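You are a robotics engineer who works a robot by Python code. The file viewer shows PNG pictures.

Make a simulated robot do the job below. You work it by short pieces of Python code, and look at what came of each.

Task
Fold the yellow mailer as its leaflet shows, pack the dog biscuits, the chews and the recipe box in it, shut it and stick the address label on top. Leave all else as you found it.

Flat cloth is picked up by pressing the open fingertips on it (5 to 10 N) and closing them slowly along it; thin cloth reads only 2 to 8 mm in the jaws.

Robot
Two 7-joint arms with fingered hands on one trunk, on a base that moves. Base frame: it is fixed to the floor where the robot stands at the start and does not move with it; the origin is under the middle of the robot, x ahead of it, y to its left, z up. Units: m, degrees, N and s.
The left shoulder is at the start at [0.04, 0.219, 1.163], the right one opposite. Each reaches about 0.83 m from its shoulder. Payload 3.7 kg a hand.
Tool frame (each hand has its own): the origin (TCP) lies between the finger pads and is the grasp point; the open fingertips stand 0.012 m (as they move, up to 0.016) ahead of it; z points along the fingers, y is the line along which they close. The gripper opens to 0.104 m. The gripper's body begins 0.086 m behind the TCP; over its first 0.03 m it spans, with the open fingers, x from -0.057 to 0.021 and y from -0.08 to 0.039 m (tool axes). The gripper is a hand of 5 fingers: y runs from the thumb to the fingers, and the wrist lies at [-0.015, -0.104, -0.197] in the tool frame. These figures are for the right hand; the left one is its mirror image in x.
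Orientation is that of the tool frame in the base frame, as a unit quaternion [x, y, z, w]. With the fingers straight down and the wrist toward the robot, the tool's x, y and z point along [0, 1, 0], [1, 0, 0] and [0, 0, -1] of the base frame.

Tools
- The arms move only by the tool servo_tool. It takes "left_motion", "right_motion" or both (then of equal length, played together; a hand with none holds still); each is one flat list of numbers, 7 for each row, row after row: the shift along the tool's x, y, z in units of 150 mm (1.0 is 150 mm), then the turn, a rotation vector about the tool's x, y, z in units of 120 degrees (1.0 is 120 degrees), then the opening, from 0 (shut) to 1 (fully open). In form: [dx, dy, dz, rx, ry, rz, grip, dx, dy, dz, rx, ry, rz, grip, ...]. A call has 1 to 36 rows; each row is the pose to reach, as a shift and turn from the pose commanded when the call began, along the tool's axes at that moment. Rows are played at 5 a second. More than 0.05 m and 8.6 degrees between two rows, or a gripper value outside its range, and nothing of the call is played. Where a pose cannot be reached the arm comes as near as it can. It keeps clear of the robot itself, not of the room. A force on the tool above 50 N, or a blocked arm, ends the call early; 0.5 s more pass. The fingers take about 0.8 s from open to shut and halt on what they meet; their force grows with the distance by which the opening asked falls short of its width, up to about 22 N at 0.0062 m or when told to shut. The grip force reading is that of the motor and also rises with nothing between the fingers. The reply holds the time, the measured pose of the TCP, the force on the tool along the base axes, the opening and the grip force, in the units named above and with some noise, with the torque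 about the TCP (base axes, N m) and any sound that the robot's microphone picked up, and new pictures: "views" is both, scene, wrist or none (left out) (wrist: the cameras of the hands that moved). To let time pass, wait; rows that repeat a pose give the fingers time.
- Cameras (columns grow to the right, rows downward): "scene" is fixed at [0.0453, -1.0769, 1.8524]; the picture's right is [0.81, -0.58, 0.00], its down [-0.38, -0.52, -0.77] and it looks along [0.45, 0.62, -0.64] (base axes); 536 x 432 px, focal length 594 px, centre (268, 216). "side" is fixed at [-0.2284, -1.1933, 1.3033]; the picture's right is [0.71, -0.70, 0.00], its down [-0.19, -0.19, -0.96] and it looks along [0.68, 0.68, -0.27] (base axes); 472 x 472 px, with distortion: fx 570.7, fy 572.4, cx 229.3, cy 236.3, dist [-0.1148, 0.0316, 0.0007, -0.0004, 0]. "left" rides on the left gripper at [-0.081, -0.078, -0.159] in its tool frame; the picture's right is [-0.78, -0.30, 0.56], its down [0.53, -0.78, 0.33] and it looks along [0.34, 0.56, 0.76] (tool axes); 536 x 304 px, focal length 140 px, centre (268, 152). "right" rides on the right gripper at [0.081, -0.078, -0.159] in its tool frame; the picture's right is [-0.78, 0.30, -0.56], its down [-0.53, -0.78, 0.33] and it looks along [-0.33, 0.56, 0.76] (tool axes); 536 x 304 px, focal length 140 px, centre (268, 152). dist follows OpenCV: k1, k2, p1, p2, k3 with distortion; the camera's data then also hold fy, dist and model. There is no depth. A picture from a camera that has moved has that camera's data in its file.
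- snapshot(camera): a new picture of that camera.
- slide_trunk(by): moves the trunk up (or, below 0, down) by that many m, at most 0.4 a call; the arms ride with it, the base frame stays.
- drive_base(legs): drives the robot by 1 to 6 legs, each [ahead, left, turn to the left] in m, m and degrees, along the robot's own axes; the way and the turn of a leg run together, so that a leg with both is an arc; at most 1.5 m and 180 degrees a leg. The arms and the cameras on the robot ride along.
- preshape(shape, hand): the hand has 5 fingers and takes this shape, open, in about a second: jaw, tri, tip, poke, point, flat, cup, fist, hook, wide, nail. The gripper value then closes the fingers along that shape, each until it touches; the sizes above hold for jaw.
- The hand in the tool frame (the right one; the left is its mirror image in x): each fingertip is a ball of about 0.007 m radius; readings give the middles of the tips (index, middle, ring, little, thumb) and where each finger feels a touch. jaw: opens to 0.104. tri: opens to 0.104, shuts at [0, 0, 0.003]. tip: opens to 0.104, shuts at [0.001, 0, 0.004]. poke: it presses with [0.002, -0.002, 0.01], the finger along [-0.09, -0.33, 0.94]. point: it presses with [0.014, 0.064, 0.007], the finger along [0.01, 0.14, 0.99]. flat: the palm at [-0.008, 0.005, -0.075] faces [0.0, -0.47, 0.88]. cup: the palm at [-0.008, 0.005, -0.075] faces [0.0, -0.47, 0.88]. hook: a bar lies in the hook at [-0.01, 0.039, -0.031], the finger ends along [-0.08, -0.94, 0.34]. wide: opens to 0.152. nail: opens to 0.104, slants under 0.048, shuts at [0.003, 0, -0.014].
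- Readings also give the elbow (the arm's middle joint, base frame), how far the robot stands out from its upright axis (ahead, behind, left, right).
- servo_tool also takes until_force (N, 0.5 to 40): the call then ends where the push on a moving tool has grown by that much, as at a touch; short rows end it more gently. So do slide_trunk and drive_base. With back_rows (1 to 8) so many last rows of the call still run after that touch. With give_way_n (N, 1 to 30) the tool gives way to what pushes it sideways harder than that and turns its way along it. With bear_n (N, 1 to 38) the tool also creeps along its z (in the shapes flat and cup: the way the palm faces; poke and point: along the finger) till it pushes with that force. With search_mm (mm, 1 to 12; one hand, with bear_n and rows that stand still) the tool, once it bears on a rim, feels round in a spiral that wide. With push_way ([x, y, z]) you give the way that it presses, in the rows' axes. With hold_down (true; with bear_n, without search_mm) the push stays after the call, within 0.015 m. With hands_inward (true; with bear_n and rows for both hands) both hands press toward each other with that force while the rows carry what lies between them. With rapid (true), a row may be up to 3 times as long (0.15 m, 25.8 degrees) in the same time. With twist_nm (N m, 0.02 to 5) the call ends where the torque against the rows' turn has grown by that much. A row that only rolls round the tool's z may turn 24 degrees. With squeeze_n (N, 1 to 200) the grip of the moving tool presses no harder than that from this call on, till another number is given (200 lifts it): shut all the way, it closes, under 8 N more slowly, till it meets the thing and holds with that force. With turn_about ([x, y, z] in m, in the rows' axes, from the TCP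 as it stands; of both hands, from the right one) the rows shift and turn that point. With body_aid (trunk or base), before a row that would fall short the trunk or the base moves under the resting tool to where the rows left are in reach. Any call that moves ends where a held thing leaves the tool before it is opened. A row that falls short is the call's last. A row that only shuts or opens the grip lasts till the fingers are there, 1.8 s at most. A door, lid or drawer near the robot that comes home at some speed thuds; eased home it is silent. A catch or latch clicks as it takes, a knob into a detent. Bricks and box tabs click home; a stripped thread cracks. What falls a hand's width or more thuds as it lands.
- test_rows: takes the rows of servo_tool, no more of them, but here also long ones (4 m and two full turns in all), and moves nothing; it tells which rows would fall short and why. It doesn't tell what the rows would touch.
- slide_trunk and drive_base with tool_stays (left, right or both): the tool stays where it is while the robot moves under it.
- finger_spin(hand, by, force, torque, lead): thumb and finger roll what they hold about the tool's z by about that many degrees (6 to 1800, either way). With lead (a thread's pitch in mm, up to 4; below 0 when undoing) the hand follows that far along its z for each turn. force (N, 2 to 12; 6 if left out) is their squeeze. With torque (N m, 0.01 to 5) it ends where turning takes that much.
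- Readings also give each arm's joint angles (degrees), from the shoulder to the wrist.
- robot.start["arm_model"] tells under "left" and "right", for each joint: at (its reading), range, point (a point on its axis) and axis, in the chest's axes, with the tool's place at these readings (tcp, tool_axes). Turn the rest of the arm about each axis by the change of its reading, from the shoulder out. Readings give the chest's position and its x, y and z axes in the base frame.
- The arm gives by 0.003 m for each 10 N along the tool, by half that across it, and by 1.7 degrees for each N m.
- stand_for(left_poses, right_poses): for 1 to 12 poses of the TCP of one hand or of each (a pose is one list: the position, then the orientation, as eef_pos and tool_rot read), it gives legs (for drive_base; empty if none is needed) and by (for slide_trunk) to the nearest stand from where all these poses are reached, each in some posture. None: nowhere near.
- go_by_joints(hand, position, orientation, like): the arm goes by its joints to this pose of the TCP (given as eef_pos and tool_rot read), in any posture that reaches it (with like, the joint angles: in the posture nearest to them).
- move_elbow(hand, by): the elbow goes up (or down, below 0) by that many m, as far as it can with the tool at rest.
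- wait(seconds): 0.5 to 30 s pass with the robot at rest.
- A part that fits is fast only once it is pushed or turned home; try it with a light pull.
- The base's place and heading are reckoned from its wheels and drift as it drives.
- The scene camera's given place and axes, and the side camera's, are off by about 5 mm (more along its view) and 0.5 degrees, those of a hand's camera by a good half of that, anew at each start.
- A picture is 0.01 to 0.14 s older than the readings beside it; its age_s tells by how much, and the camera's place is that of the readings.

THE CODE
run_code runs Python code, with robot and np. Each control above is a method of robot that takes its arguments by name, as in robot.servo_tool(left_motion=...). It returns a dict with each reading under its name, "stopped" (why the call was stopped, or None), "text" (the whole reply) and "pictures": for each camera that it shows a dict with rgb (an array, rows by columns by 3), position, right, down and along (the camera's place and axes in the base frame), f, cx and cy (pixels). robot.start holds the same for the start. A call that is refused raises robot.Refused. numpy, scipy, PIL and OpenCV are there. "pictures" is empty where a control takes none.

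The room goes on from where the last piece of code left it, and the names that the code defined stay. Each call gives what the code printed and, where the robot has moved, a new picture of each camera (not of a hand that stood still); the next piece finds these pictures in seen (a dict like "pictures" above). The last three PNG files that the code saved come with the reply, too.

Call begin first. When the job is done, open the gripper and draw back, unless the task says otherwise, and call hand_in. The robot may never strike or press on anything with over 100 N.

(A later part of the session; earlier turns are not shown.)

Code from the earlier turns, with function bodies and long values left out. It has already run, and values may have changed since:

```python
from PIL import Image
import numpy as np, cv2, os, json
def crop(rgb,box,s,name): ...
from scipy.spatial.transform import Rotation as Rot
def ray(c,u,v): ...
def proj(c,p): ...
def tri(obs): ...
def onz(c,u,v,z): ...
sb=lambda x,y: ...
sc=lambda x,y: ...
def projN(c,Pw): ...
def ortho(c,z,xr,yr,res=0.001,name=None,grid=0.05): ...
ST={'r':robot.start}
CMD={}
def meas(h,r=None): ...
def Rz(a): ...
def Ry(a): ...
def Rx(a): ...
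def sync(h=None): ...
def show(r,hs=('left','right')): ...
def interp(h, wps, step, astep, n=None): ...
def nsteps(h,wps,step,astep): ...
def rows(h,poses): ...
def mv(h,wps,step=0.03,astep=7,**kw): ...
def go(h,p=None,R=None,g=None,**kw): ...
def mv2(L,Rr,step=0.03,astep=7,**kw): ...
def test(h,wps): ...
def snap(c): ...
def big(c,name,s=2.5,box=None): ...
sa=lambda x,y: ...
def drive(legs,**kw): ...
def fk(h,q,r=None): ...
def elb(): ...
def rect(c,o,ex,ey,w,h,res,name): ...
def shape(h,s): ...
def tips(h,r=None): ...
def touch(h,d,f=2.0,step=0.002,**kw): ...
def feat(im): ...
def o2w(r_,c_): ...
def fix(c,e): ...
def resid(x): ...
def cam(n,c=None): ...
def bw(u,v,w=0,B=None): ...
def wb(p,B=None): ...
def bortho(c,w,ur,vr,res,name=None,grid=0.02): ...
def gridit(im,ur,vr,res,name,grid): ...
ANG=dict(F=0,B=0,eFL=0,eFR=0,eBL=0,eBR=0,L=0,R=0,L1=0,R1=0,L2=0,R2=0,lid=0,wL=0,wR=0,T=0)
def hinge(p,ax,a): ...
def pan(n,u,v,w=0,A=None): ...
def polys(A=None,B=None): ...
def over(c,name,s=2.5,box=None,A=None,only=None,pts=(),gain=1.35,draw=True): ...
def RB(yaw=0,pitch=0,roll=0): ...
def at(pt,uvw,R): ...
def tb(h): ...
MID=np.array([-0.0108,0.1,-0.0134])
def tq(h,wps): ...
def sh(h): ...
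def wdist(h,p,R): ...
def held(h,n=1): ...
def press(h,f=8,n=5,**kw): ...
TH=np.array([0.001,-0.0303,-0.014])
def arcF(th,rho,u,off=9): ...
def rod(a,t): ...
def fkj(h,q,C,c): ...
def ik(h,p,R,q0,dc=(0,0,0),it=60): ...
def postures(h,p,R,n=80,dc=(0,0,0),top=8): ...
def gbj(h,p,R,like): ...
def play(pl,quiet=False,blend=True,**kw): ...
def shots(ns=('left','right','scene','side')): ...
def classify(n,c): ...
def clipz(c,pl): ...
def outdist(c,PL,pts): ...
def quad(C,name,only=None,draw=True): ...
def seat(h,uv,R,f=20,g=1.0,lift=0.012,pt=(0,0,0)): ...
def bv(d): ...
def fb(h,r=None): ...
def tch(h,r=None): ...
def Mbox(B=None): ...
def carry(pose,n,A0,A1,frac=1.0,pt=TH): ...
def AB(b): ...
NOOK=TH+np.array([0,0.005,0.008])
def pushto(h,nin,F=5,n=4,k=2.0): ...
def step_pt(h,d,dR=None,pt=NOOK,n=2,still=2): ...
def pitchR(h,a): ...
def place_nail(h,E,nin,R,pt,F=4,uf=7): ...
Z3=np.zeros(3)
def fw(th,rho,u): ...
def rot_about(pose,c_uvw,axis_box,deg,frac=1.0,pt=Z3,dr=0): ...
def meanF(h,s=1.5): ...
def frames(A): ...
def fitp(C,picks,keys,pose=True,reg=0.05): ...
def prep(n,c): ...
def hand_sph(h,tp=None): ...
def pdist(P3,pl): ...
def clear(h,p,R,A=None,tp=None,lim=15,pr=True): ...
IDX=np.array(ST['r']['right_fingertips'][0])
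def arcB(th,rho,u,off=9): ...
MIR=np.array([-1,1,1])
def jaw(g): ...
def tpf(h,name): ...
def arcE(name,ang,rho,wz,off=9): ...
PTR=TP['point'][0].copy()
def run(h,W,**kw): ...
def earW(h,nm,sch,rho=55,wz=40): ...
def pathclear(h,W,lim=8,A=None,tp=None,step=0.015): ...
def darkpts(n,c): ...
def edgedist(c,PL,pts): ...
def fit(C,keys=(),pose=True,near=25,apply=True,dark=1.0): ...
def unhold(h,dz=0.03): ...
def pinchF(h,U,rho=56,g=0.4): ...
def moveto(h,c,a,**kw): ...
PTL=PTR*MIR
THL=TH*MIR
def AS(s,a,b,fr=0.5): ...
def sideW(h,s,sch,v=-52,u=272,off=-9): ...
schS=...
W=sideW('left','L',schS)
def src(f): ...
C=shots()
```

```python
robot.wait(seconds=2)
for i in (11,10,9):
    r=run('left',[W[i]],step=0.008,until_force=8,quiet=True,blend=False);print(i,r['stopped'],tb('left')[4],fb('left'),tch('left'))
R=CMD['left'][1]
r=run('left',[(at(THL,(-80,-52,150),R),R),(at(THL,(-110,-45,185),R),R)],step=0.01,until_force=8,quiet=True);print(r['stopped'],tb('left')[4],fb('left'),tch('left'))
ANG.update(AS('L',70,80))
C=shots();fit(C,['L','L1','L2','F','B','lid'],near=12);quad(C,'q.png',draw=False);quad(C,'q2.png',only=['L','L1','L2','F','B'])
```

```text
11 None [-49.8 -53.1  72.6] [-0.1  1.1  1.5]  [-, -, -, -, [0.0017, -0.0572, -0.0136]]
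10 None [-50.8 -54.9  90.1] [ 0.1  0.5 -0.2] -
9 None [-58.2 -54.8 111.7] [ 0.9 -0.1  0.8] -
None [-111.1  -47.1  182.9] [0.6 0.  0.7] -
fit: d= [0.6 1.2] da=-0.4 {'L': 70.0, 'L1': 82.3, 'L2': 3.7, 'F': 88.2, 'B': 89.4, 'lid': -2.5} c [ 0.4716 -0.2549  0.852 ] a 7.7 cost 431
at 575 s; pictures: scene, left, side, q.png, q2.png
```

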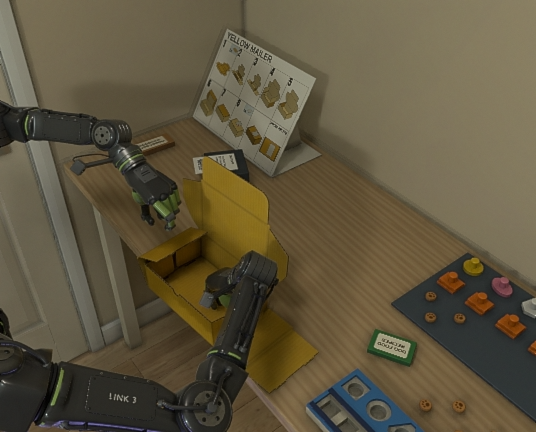

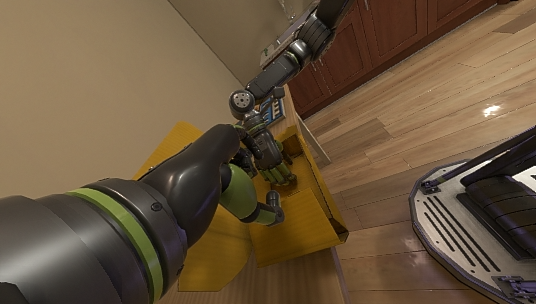

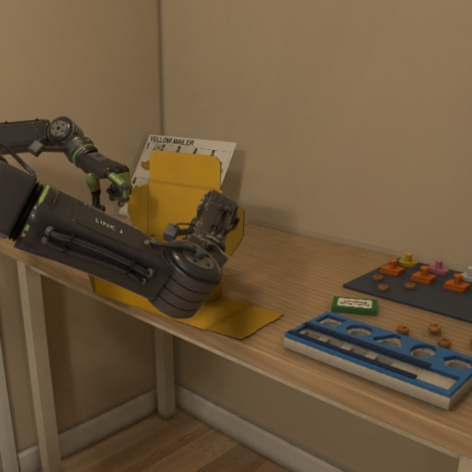

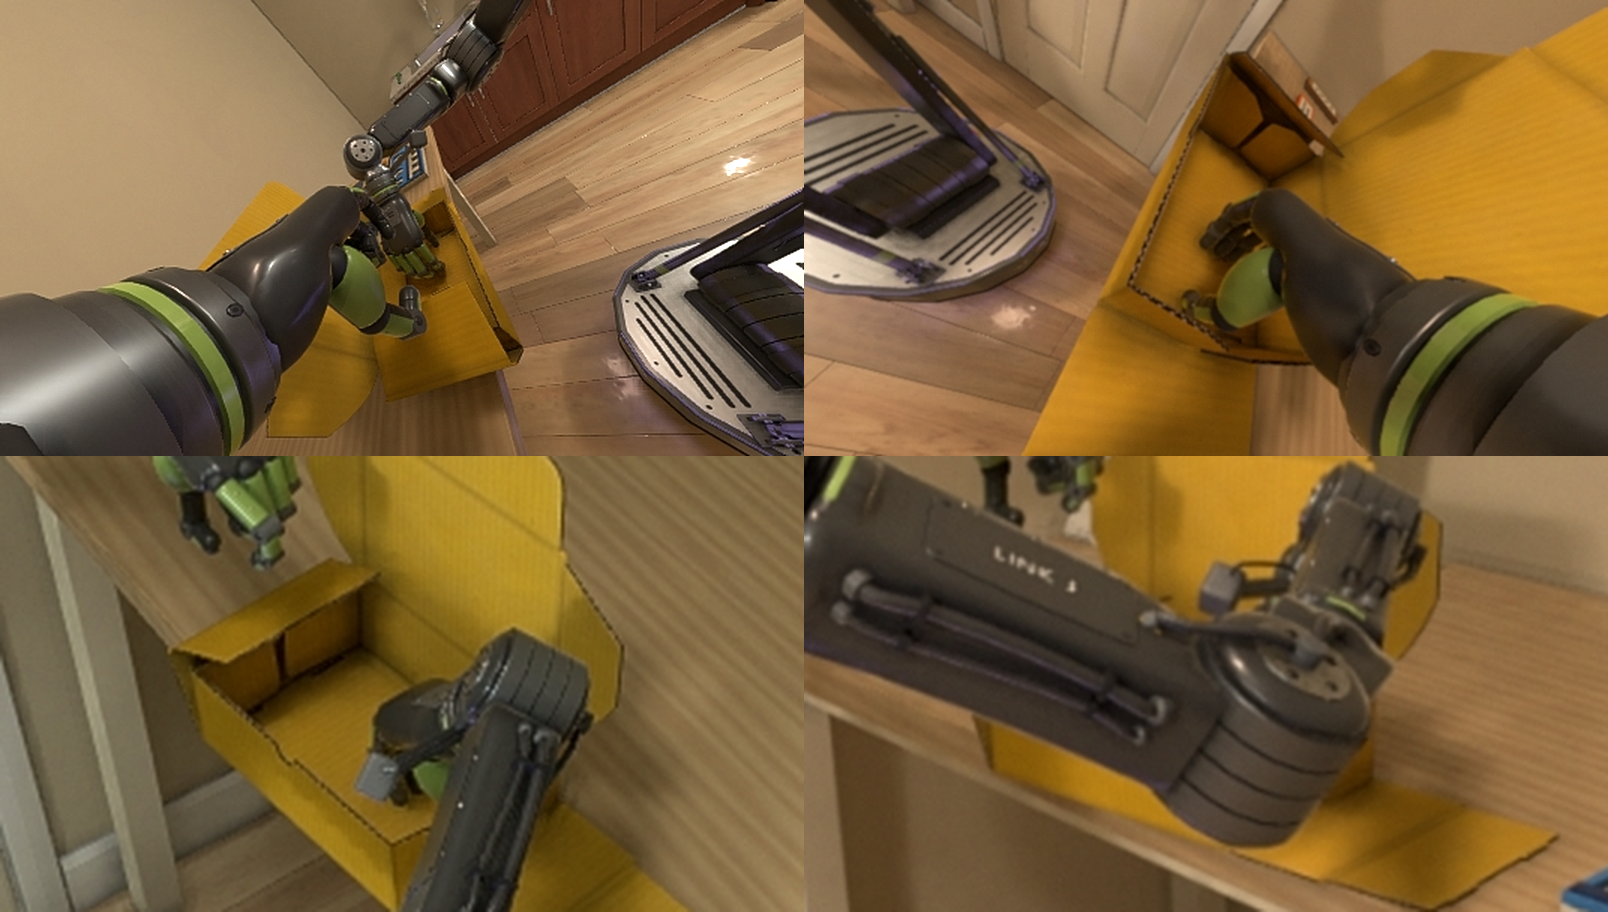

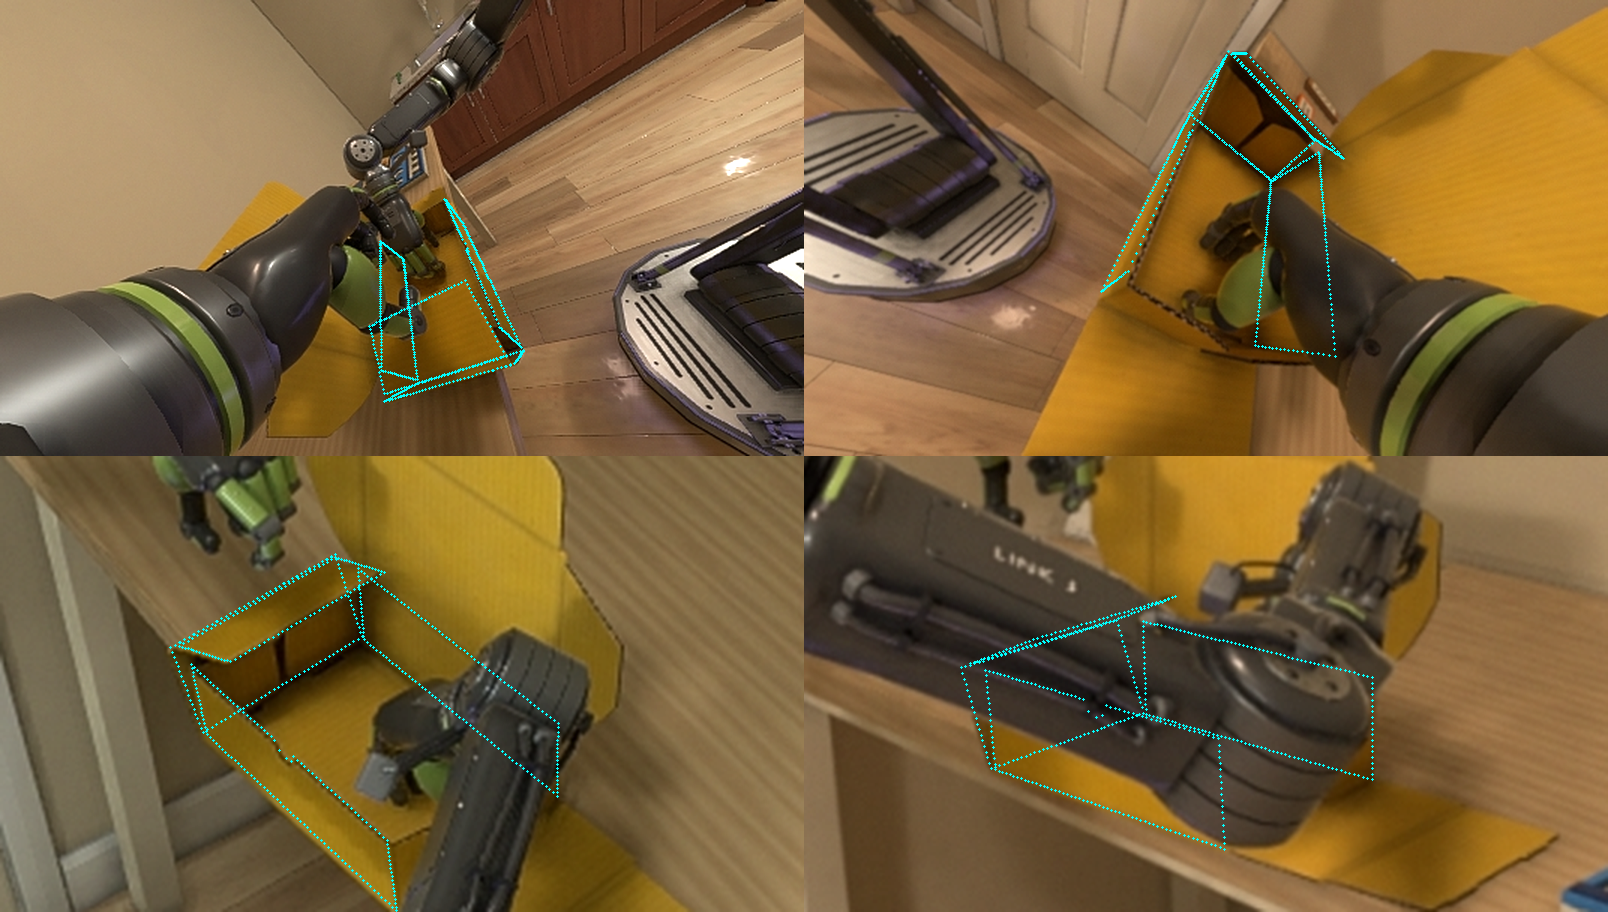

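```python
ANG.update(AS('L',70,84))
def rollW(h,s,sch,v=-10,yaw=88):
    sg=1 if s=='R' else -1;out=[]
    for a,b,wt,df,gap in sch:
        A=AS(s,a,b)
        T=pan(s,sg*(119+wt),v,-9-gap,A)*1000;F=pan(s+'2',sg*(203+df),v,-9-gap,A)*1000
        d=F-T;D=np.hypot(d[0],d[2]);p=np.degrees(np.arctan2(d[2],-sg*d[0]));g=float(np.clip((D-15)/104,0,1))
        R=RB(sg*yaw,p);out.append((at((0,0,0.003),(T+F)/2,R),R,g))
        print((a,b),np.round(T),np.round(F),'D %.0f p %.0f g %.2f'%(D,p,g))
    return out
schR=[(70,84,66,58,9),(70,84,64,58,0),(80,88,62,58,0),(90,95,58,58,0),(90,120,46,56,0),(90,140,38,54,0),(90,160,30,52,0),(90,172,27,52,0),(90,180,26,52,0)]
WR=rollW('left','L',schR)
R=RB(-88,28)
run('left',[(at(Z3,(-125,-20,185),R),R)],quiet=True)
shape('left','jaw')
print(tq('left',WR))
for w,sc in zip(WR,schR): clear('left',w[0],w[1],A=AS('L',sc[0],sc[1]),tp=tpf('left',w[2]),lim=10)
print(tb('left'));elb()
```

```text
(70, 84) [-158.  -10.   56.] [-98. -10. 120.] D 88 p 47 g 0.70
(70, 84) [-149.  -10.   57.] [-95. -10. 112.] D 78 p 45 g 0.60
(80, 88) [-139.  -10.   59.] [-74. -10. 102.] D 78 p 33 g 0.61
(90, 95) [-128.  -10.   58.] [-55. -10.  86.] D 78 p 21 g 0.60
(90, 120) [-128.  -10.   46.] [-60. -10.  60.] D 70 p 12 g 0.52
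(90, 140) [-128.  -10.   38.] [-71. -10.  44.] D 57 p 6 g 0.41
(90, 160) [-128.  -10.   30.] [-86. -10.  32.] D 42 p 3 g 0.26
(90, 172) [-128.  -10.   27.] [-96. -10.  27.] D 32 p 0 g 0.16
(90, 180) [-128.  -10.   26.] [-103.  -10.   25.] D 25 p -2 g 0.10
jaw 0.0952 [[-0.0052, 0.0563, 0.0024], [0.011, 0.0549, 0.0034], [0.0267, 0.0518, 0.0013], [0.0452, 0.0473, -0.0136], [-0.0005, -0.0581, 0.0018]]
every row is in reach
{}
{'L': ('t4', 3), 'L1': ('th', 8), 'L2': ('t1', 1)}
{'L': ('t4', 3), 'L1': ('th', 7), 'L2': ('t1', 1)}
{'eFL': ('t4', 7), 'L': ('t4', 3), 'L1': ('th', 6), 'L2': ('t1', 1)}
{'eFL': ('t4', 7), 'L': ('t4', 3), 'L1': ('th', 8), 'L2': ('t1', 1)}
{'eFL': ('t4', 7), 'L': ('t4', 3), 'L1': ('th', 5), 'L2': ('t1', 1)}
{'eFL': ('t4', 7), 'L': ('t4', 3), 'L1': ('th', 8), 'L2': ('t1', 1)}
{'eFL': ('t4', 6), 'L': ('t4', 2), 'L1': ('th', 7), 'L2': ('t1', 1)}
{'eBL': ('t1', 6), 'eFL': ('t0', 5), 'L': ('t4', 2), 'L1': ('th', 7), 'L2': ('t1', 1)}
[[ -74.2  -23.1  209.7]
 [ -75.6   -7.   208.2]
 [ -79.9    8.6  208.7]
 [ -91.5   26.6  219.7]
 [-175.5  -21.9  156.3]]
 elbows [0.1814, 0.2246, 1.1384] [0.2598, -0.6023, 1.0268] 
 qL [72.2, 59.4, -71.2, 101.7, 132.2, -48.9, -57.9] qR [54.7, 26.4, -55.1, 78.7, 85.5, -75.5, -54.3] trunk [-0.424, 0.047]
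at 577 s; pictures: scene, left, side
```

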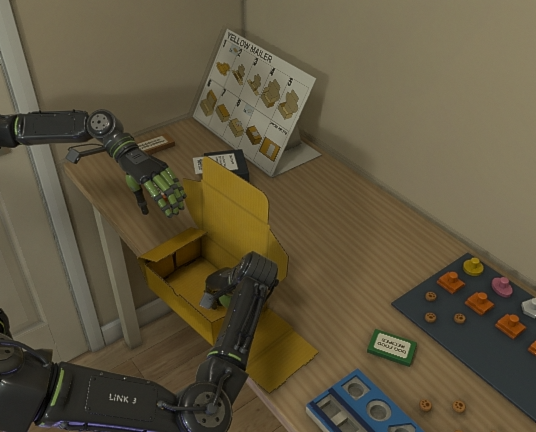

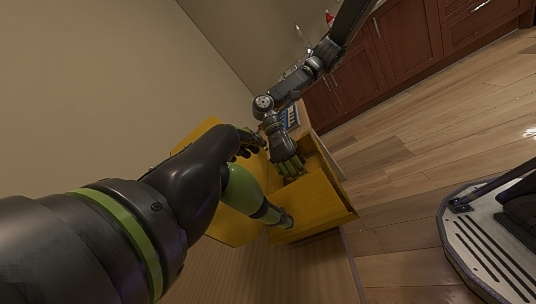

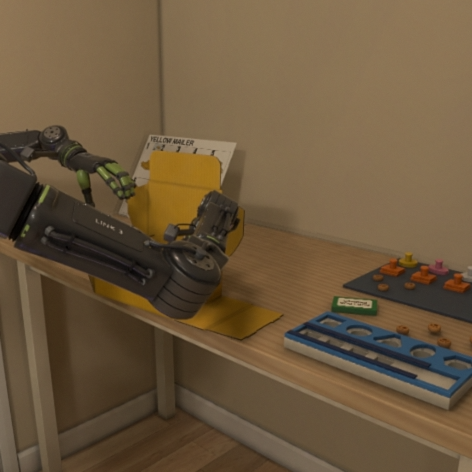

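```python
p,R,g=WR[0]
W0=[(p+R.apply([0,0,-0.04]),R,0.8),(p,R,0.75)]
pathclear('left',W0,tp=tpf('left',0.75))
r=run('left',W0,step=0.015,until_force=5,quiet=True);print(r['stopped'],tb('left'),tch('left'));elb()
for i in (1,2,3,4):
    r=run('left',[WR[i]],step=0.006,astep=4,until_force=8,quiet=True,blend=False,squeeze_n=200);print(i,r['stopped'],tb('left')[[0,1,2,4]].tolist(),fb('left'),fb('right'),tch('left'),r['left_gripper_force'])
    if r['stopped']:break
ANG.update(AS('L',*schR[i][:2]))
C=shots();quad(C,'q.png',draw=False);quad(C,'q2.png',only=['L','L1','L2','F','B'])
```

```text
path {}
None [[ -96.9  -14.1  122.7]
 [ -97.8    1.9  122.1]
 [-101.2   18.7  125. ]
 [-112.1   33.7  134.9]
 [-161.5  -11.3   54.4]] -
 elbows [0.148, 0.193, 1.0222] [0.2597, -0.6041, 1.0305] 
 qL [35.6, 49.5, -43.6, 87.4, 141.8, -56.0, -87.9] qR [54.7, 26.3, -55.2, 78.6, 85.3, -75.6, -54.1] trunk [-0.424, 0.047]
1 None [[-94.7, -16.4, 110.0], [-93.8, 0.4, 110.8], [-97.7, 16.9, 113.7], [-148.5, -11.8, 57.1]] [-0.5  0.1  0. ] [ 2.5 -1.7 23.9]  [-, -, -, -, [0.0003, -0.0316, 0.0064]] 0.1
2 None [[-74.0, -14.8, 102.1], [-73.5, 2.5, 102.0], [-76.8, 19.0, 105.5], [-139.5, -10.9, 60.2]] [-0.   0.6 -0.8] [ 2.5 -0.3 24.2] - 0.0
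3 None [[-64.9, -16.2, 82.7], [-63.3, 2.0, 84.0], [-65.8, 17.5, 86.9], [-123.7, -12.4, 61.4]] [-4.2  0.5  1. ] [ 4.2 -0.9 23.8]  [[-0.0081, 0.03, 0.0108], -, -, -, [-0.0004, -0.0264, 0.0045]] 3.3
4 None [[-60.2, -14.6, 59.5], [-60.5, 2.1, 60.9], [-60.9, 18.7, 63.5], [-128.5, -11.2, 46.2]] [0.1 1.6 1.3] [ 2.  -0.9 24.8]  [-, [0.0151, 0.0331, 0.0116], -, -, -] 0.1
at 590 s; pictures: scene, left, side, q.png, q2.png
```

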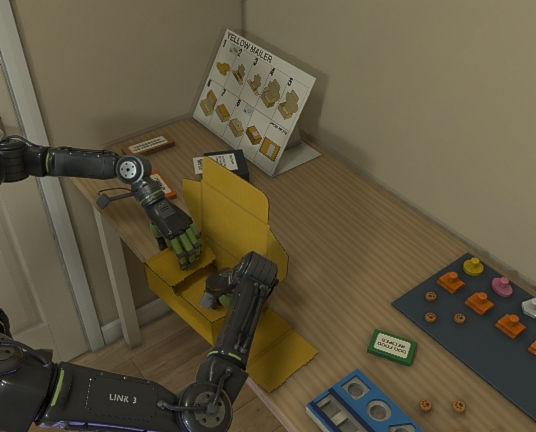

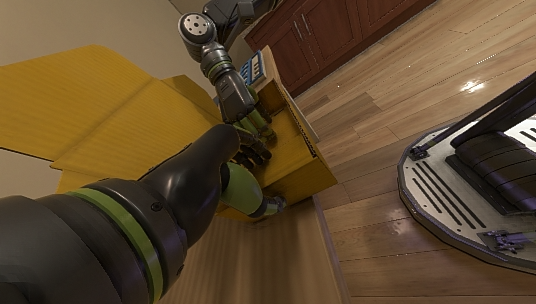

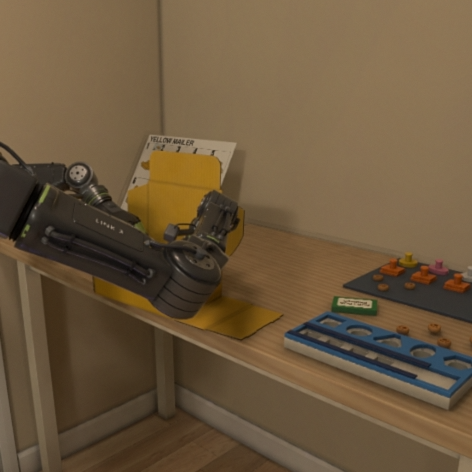

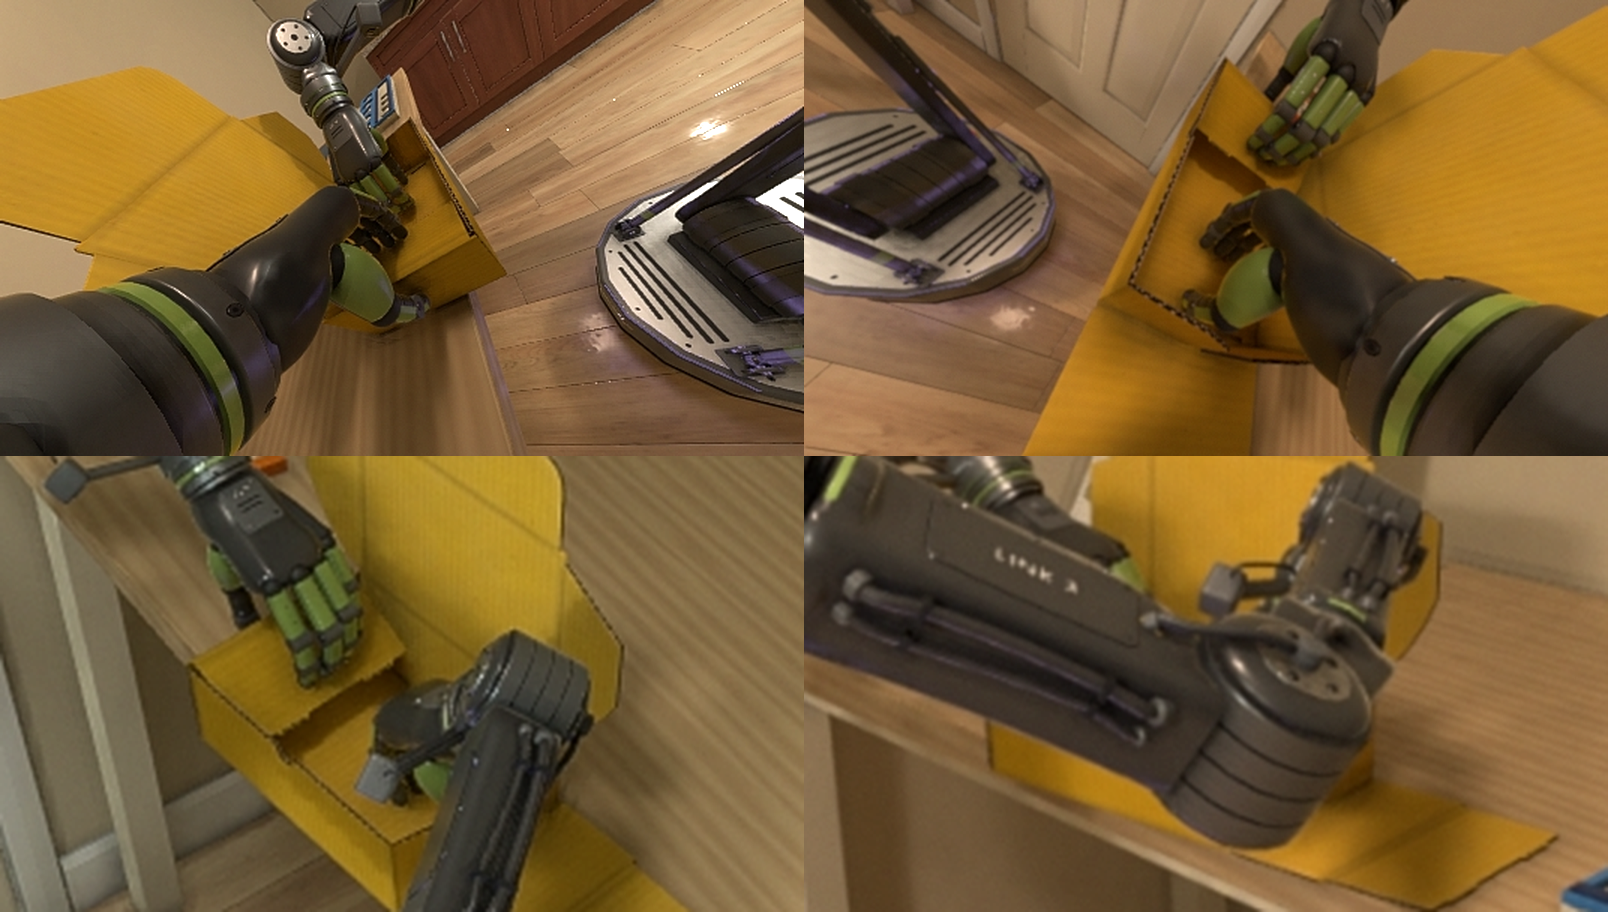

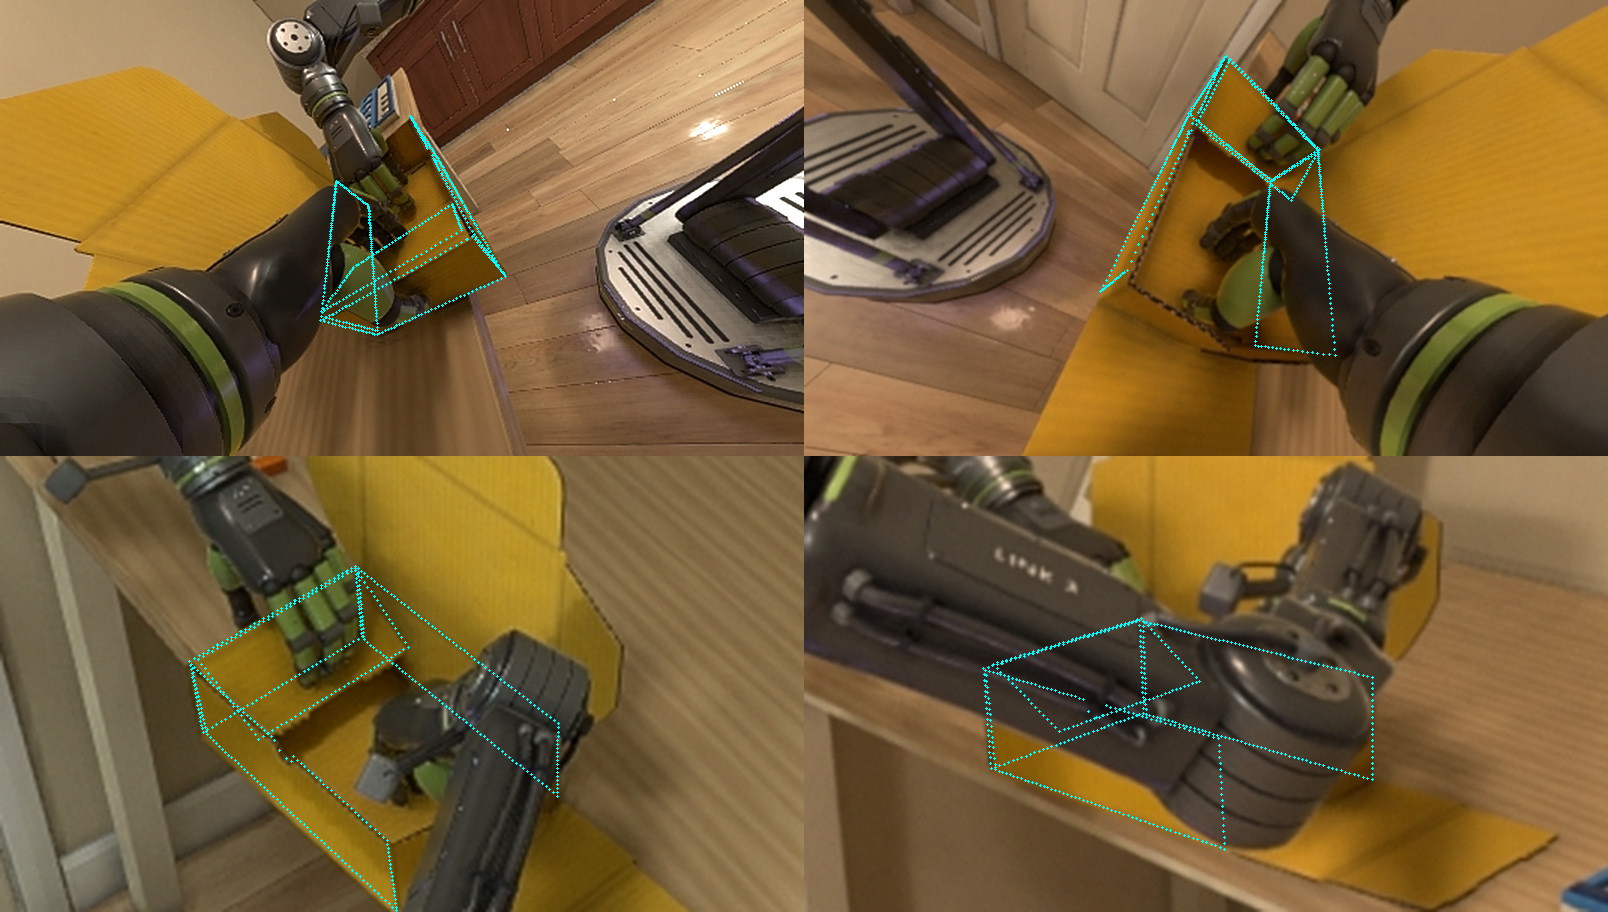

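```python
def snd(r): return [l for l in r['text'].split('\n') if any(k in l.lower() for k in ('sound','click','heard','thud','crack'))]
for i in (5,6,7):
    r=run('left',[WR[i]],step=0.005,astep=4,until_force=10,quiet=True,blend=False);print(i,r['stopped'],tb('left')[[0,1,2,4]].tolist(),fb('left'),fb('right'),tch('left'),r['left_gripper_force'],snd(r))
    if r['stopped']:break
ANG.update(AS('L',*schR[i][:2]))
C=shots();quad(C,'q.png',draw=False)
```

```text
5 None [[-70.0, -16.2, 43.0], [-68.6, -0.3, 43.9], [-71.9, 18.3, 46.9], [-123.9, -12.4, 37.5]] [-0.7 -0.2  2.4] [ 3.2 -0.8 24.4]  [[-0.0058, 0.0236, 0.0074], [0.011, 0.0232, 0.0078], [0.0277, 0.0225, 0.0043], -, [0.0001, -0.0208, 0.0034]] 4.6 []
6 None [[-90.6, -15.3, 33.5], [-89.7, 1.0, 32.6], [-90.0, 18.6, 36.3], [-125.5, -11.7, 33.1]] [-3.9 -0.7  4.8] [ 2.9 -1.3 24.9]  [[-0.0056, 0.0127, 0.005], [0.0109, 0.0145, 0.0036], -, -, [-0.0009, -0.0096, 0.0013]] 12.9 []
7 None [[-90.4, -15.2, 33.0], [-91.1, 1.3, 34.1], [-91.3, 18.9, 37.3], [-123.4, -11.9, 35.2]] [ 2.3 -0.7  8. ] [ 2.  -0.7 23.6]  [[-0.0059, 0.0138, 0.0053], [0.0112, 0.0135, 0.0045], [0.0274, 0.0149, 0.0005], -, [-0.0003, -0.0086, 0.0009]] 21.6 []
at 594 s; pictures: scene, left, side, q.png
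```

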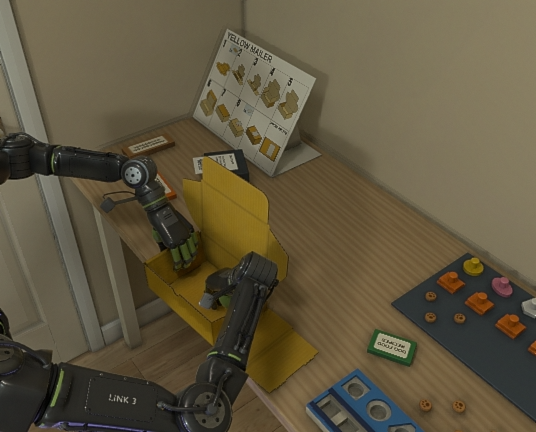

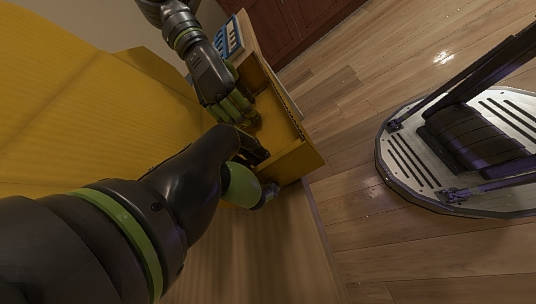

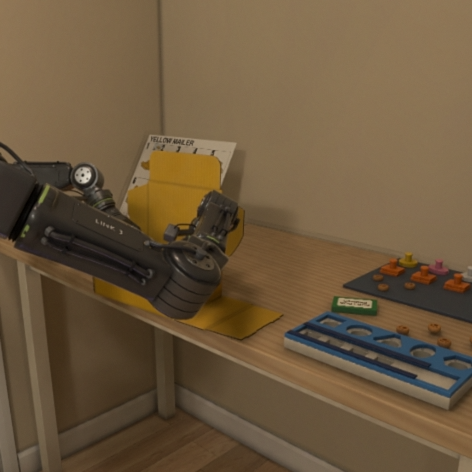

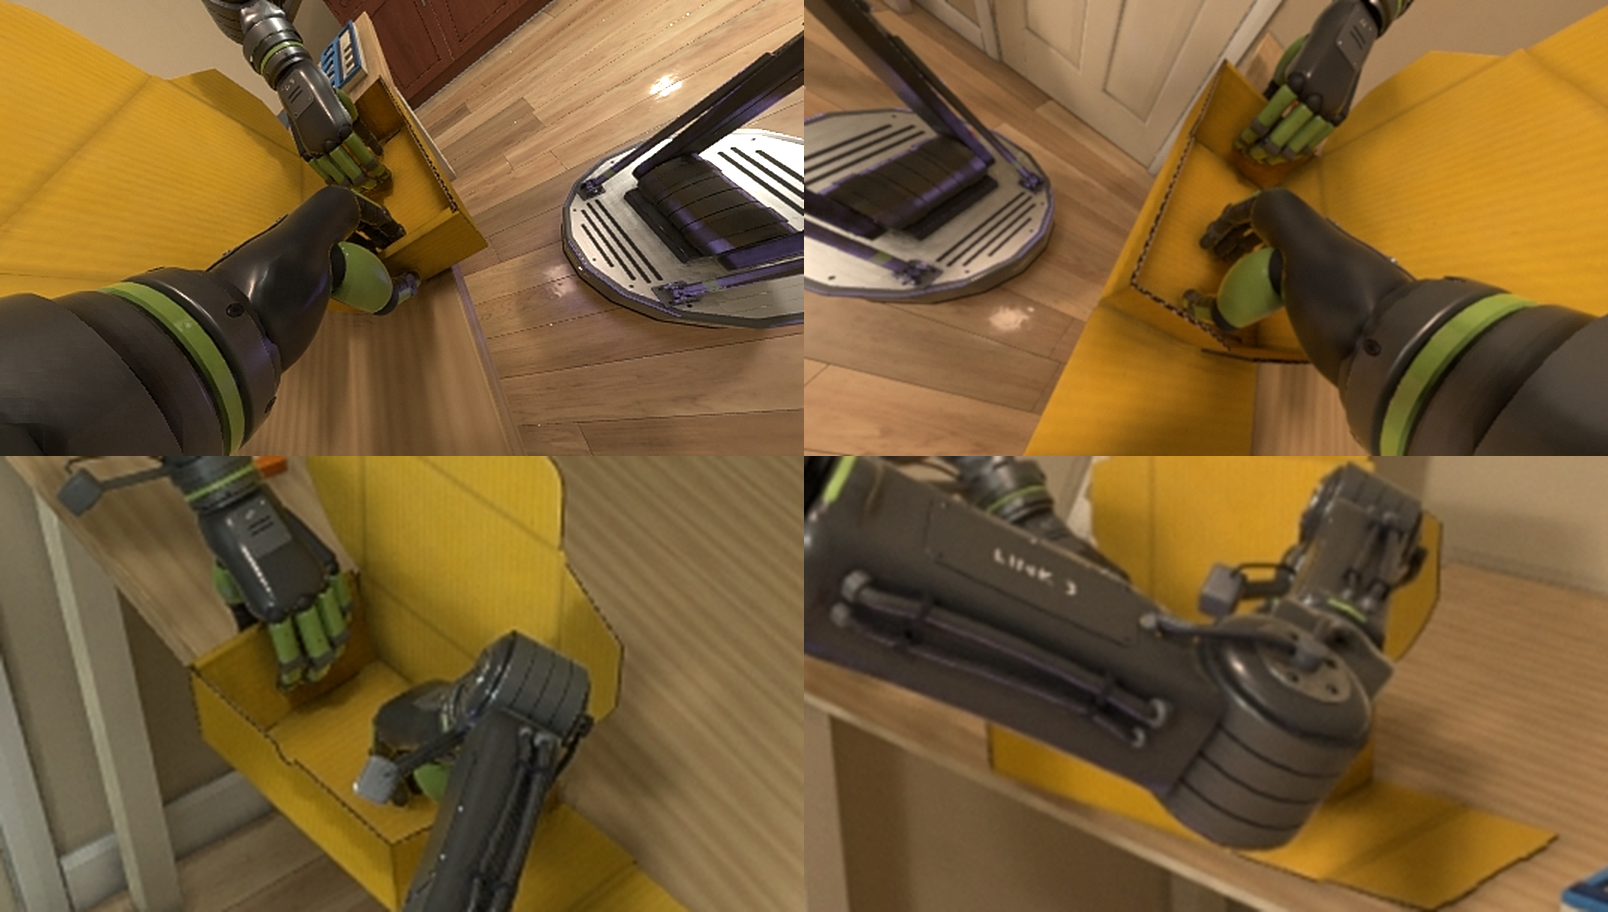

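```python
for d in ((0,0,2),(0,0,2)):
    p,R=CMD['left']
    r=mv('left',[(p+bv(np.array(d)/1000),R,0.0),(None,None,0.0)],views='none',quiet=True,blend=False);print(r['stopped'],tb('left')[[0,1,2,4]].tolist(),fb('left'),fb('right'),r['left_gripper_width'],r['left_gripper_force'],snd(r))
C=shots();big(C['right'],'a.png',7,(240,20,380,150));big(C['scene'],'b.png',8,(130,220,240,320))
```

```text
None [[-90.5, -15.2, 33.1], [-91.2, 1.3, 34.2], [-91.6, 19.0, 38.0], [-123.5, -11.8, 35.3]] [ 2.8 -0.9  6. ] [ 3.  -1.1 23. ] 0.0229 21.7 []
None [[-90.5, -15.2, 33.3], [-91.2, 1.3, 34.3], [-91.6, 19.0, 38.1], [-123.4, -11.9, 35.5]] [ 2.4 -0.5  3.4] [ 3.3 -0.  24.1] 0.0229 22.1 []
at 595 s; pictures: scene, side, a.png, b.png
```

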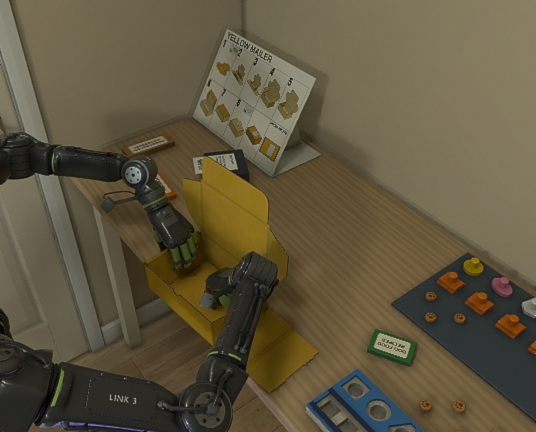

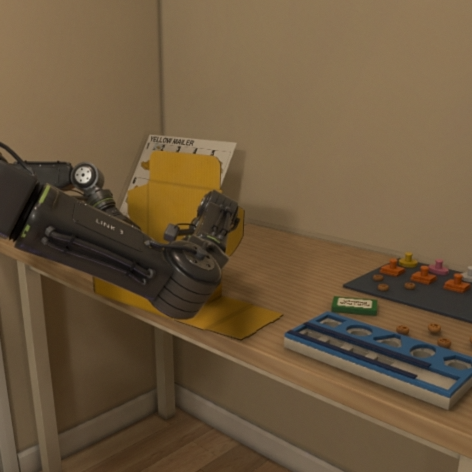

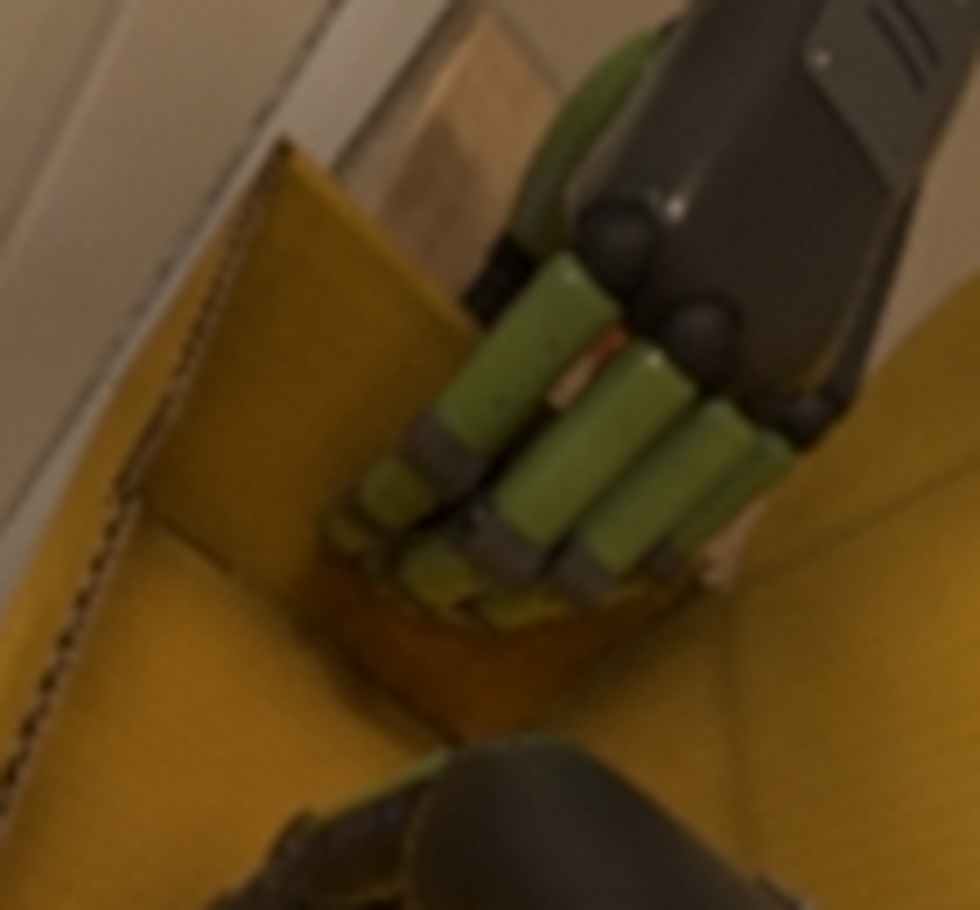

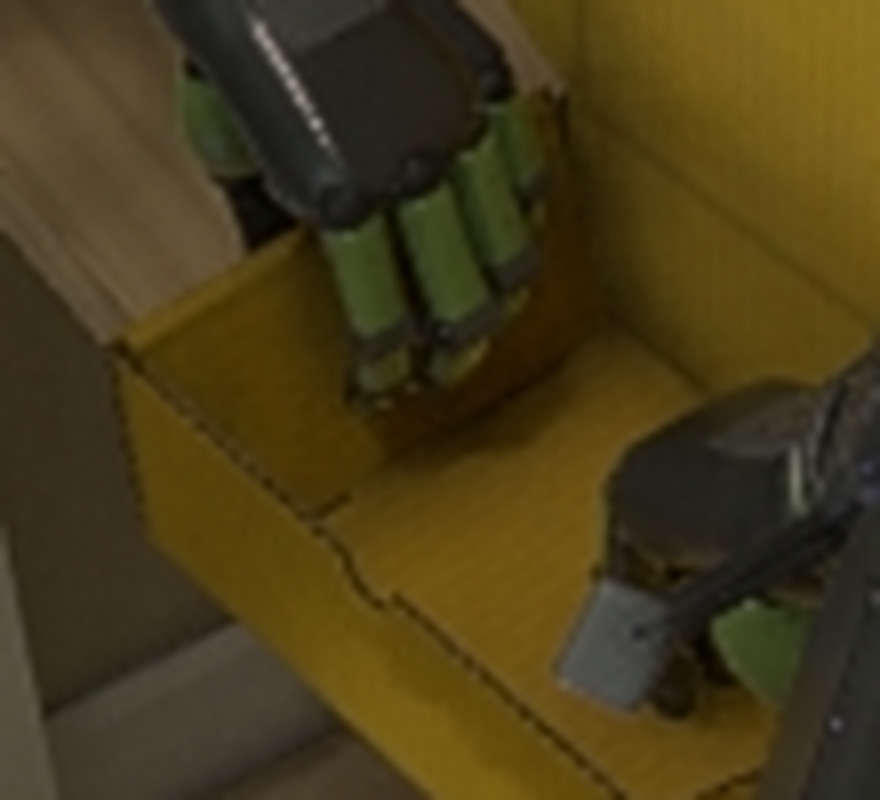

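```python
a=bortho(C['right'],0.001,(-0.16,-0.02),(-0.1,0.1),0.0003,grid=0.01);b=bortho(C['scene'],0.001,(-0.16,-0.02),(-0.1,0.1),0.0003,grid=0.01)
Image.fromarray(np.clip(np.hstack([a,b])*1.5,0,255).astype(np.uint8)).save('a.png')
a=bortho(C['right'],0.079,(-0.16,-0.02),(-0.1,0.1),0.0003,grid=0.01);b=bortho(C['scene'],0.079,(-0.16,-0.02),(-0.1,0.1),0.0003,grid=0.01);c=bortho(C['left'],0.079,(-0.16,-0.02),(-0.1,0.1),0.0003,grid=0.01)
Image.fromarray(np.clip(np.hstack([a,b,c])*1.5,0,255).astype(np.uint8)).save('b.png')
print(ST['r']['text'])
```

```text
time: 595.4
left_eef_pos: [0.4471, -0.1476, 0.8886]
left_tool_rot: [0.997, 0.081, -0.001, 0.007]
left_contact_force: [-0.2, -2.4, 3.4]
left_ft_torque: [-0.06, -0.01, -0.06]
left_gripper_width: 0.0229
left_gripper_force: 22.1
left_shape: jaw
left_fingertips: [[-0.0058, 0.0189, 0.0036], [0.0107, 0.0187, 0.0025], [0.0284, 0.0188, -0.0013], [0.043, 0.0156, -0.0117], [-0.0016, -0.0139, 0.0009]]
left_touch: [[-0.0058, 0.0142, 0.0048], [0.0115, 0.0142, 0.0041], [0.0276, 0.0127, 0.0007], -, [-0.0012, -0.009, 0.0014]]
left_joint angles: [65.5, 43.5, -74.2, 94.2, 95.3, -58.7, -39.2]
left_elbow: [0.2374, 0.1659, 1.0923]
right_eef_pos: [0.4729, -0.3222, 0.8644]
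right_tool_rot: [-0.022, 1.0, 0.004, 0.002]
right_contact_force: [0.4, -3.3, 24.1]
right_still pressing with: 24
right_ft_torque: [-0.34, 0.15, -0.03]
right_gripper_width: 0.0418
right_gripper_force: 0.8
right_shape: jaw
right_fingertips: [[0.0054, 0.0253, 0.0038], [-0.0103, 0.0266, 0.0028], [-0.0271, 0.0278, 0.0002], [-0.0428, 0.0299, -0.0124], [0.0017, -0.0276, 0.0023]]
right_touch: [[0.0107, 0.0256, 0.0124], -, -, -, [0.0058, -0.0316, 0.0106]]
right_joint angles: [54.7, 26.3, -55.1, 78.7, 85.5, -75.6, -54.2]
right_elbow: [0.2622, -0.6021, 1.0281]
left joints allow a turn about the tool's z of: [140.0, -190.0]
trunk travel left (down, up): [-0.424, 0.047]
robot x, y, heading: [-0.0281, -0.2591, 0.2]
stands out: [0.57, 0.328, 0.497, 0.425]
chest position: [-0.028, -0.2587, 1.1874]
chest axes: [[1.0, 0.004, 0.0001], [-0.004, 1.0, 0.0003], [-0.0001, -0.0003, 1.0]]
at 595 s; pictures: a.png, b.png
```

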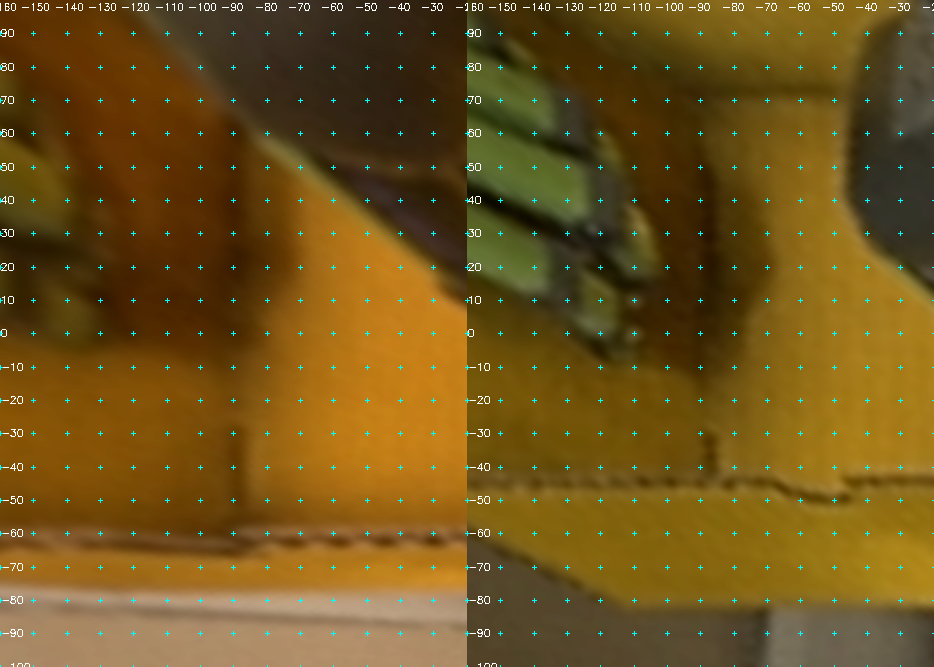

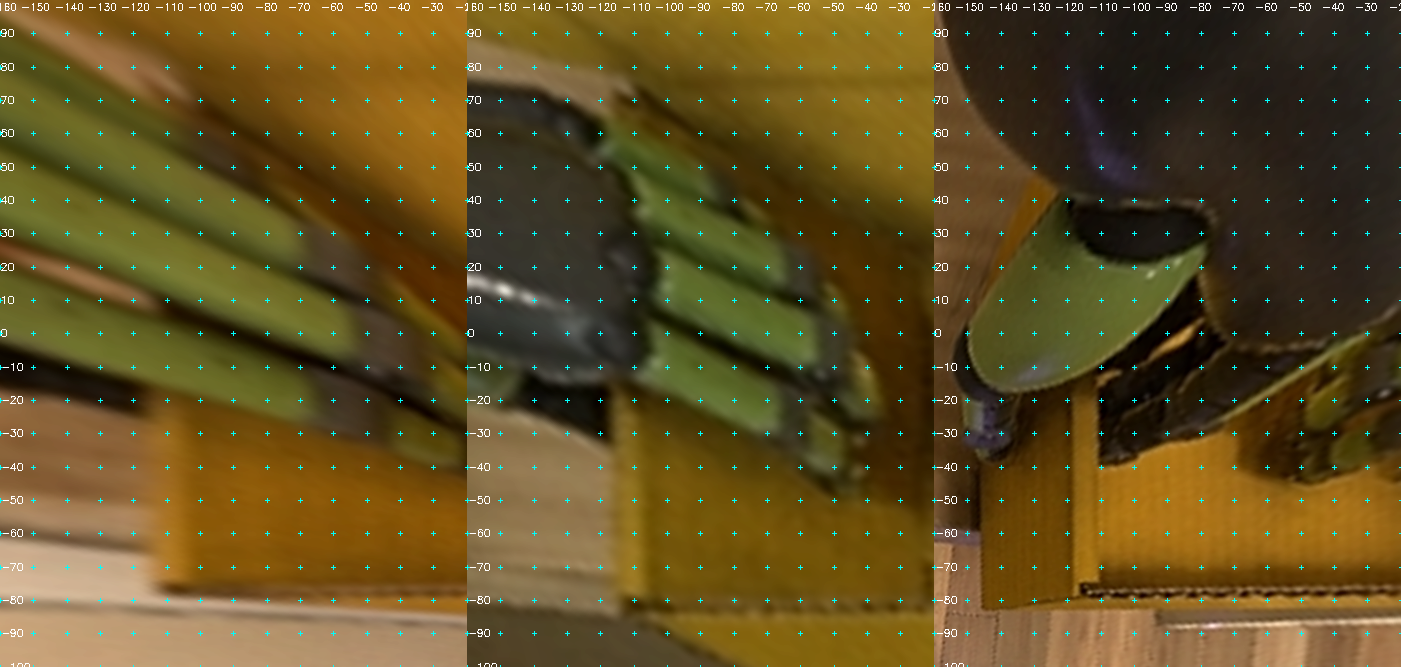

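```python
def roll_about(h,pt_mm,deg,d=(0,0,0),g=None,still=2,**kw):
    # turn about the box v axis through pt (box mm); +deg lifts the +u side
    p,R=CMD[h];c=bw(*(np.array(pt_mm)/1000));ax=bv(np.array([0,-1.0,0]));dR=Rot.from_rotvec(ax*np.radians(deg))
    w=[(c+dR.apply(p-c)+bv(np.array(d)/1000),dR*R,g)]+[(None,None,g)]*still
    return mv(h,w,step=0.002,astep=1.5,views='none',quiet=True,blend=False,**kw)
def rep(h,r): print(r['stopped'],tb(h)[[0,1,2,4]].tolist(),'F',fb(h),fb('right' if h=='left' else 'left'),'T',r[h+'_ft_torque'],'w',r[h+'_gripper_width'],r[h+'_gripper_force'],snd(r))
print(bv(np.array([1.0,0,0])),bv(np.array([0,1.0,0])))
for k in range(4):
    r=roll_about('left',(-120,-10,35),3,d=(0,0,1.0 if k<3 else 0),g=0.0);rep('left',r)
    if r['left_gripper_width']<0.016:break
```

```text
[ 0.134 -0.991  0.   ] [0.991 0.134 0.   ]
None [[-94.2, -16.6, 33.2], [-94.4, 0.8, 33.2], [-94.2, 16.5, 38.1], [-125.1, -10.0, 33.6]] F [ 2.2 -1.   1.7] [ 2.5 -1.6 23.1] T [0.0, -0.02, -0.06] w 0.0211 22.2 []
None [[-97.9, -15.3, 35.9], [-96.8, -0.0, 35.5], [-97.4, 16.8, 39.2], [-124.0, -10.9, 33.7]] F [-1.2 -2.2 -0.3] [ 2.2 -0.5 25.4] T [0.09, 0.06, -0.13] w 0.0176 22.5 []
None [[-99.0, -16.9, 36.1], [-98.8, 1.3, 36.2], [-99.5, 17.1, 40.9], [-122.6, -12.1, 32.5]] F [-3.6 -1.5 -0.6] [ 3.2 -1.3 24.6] T [0.13, 0.08, -0.08] w 0.0141 22.2 []
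at 600 s; pictures: scene, left, side
```

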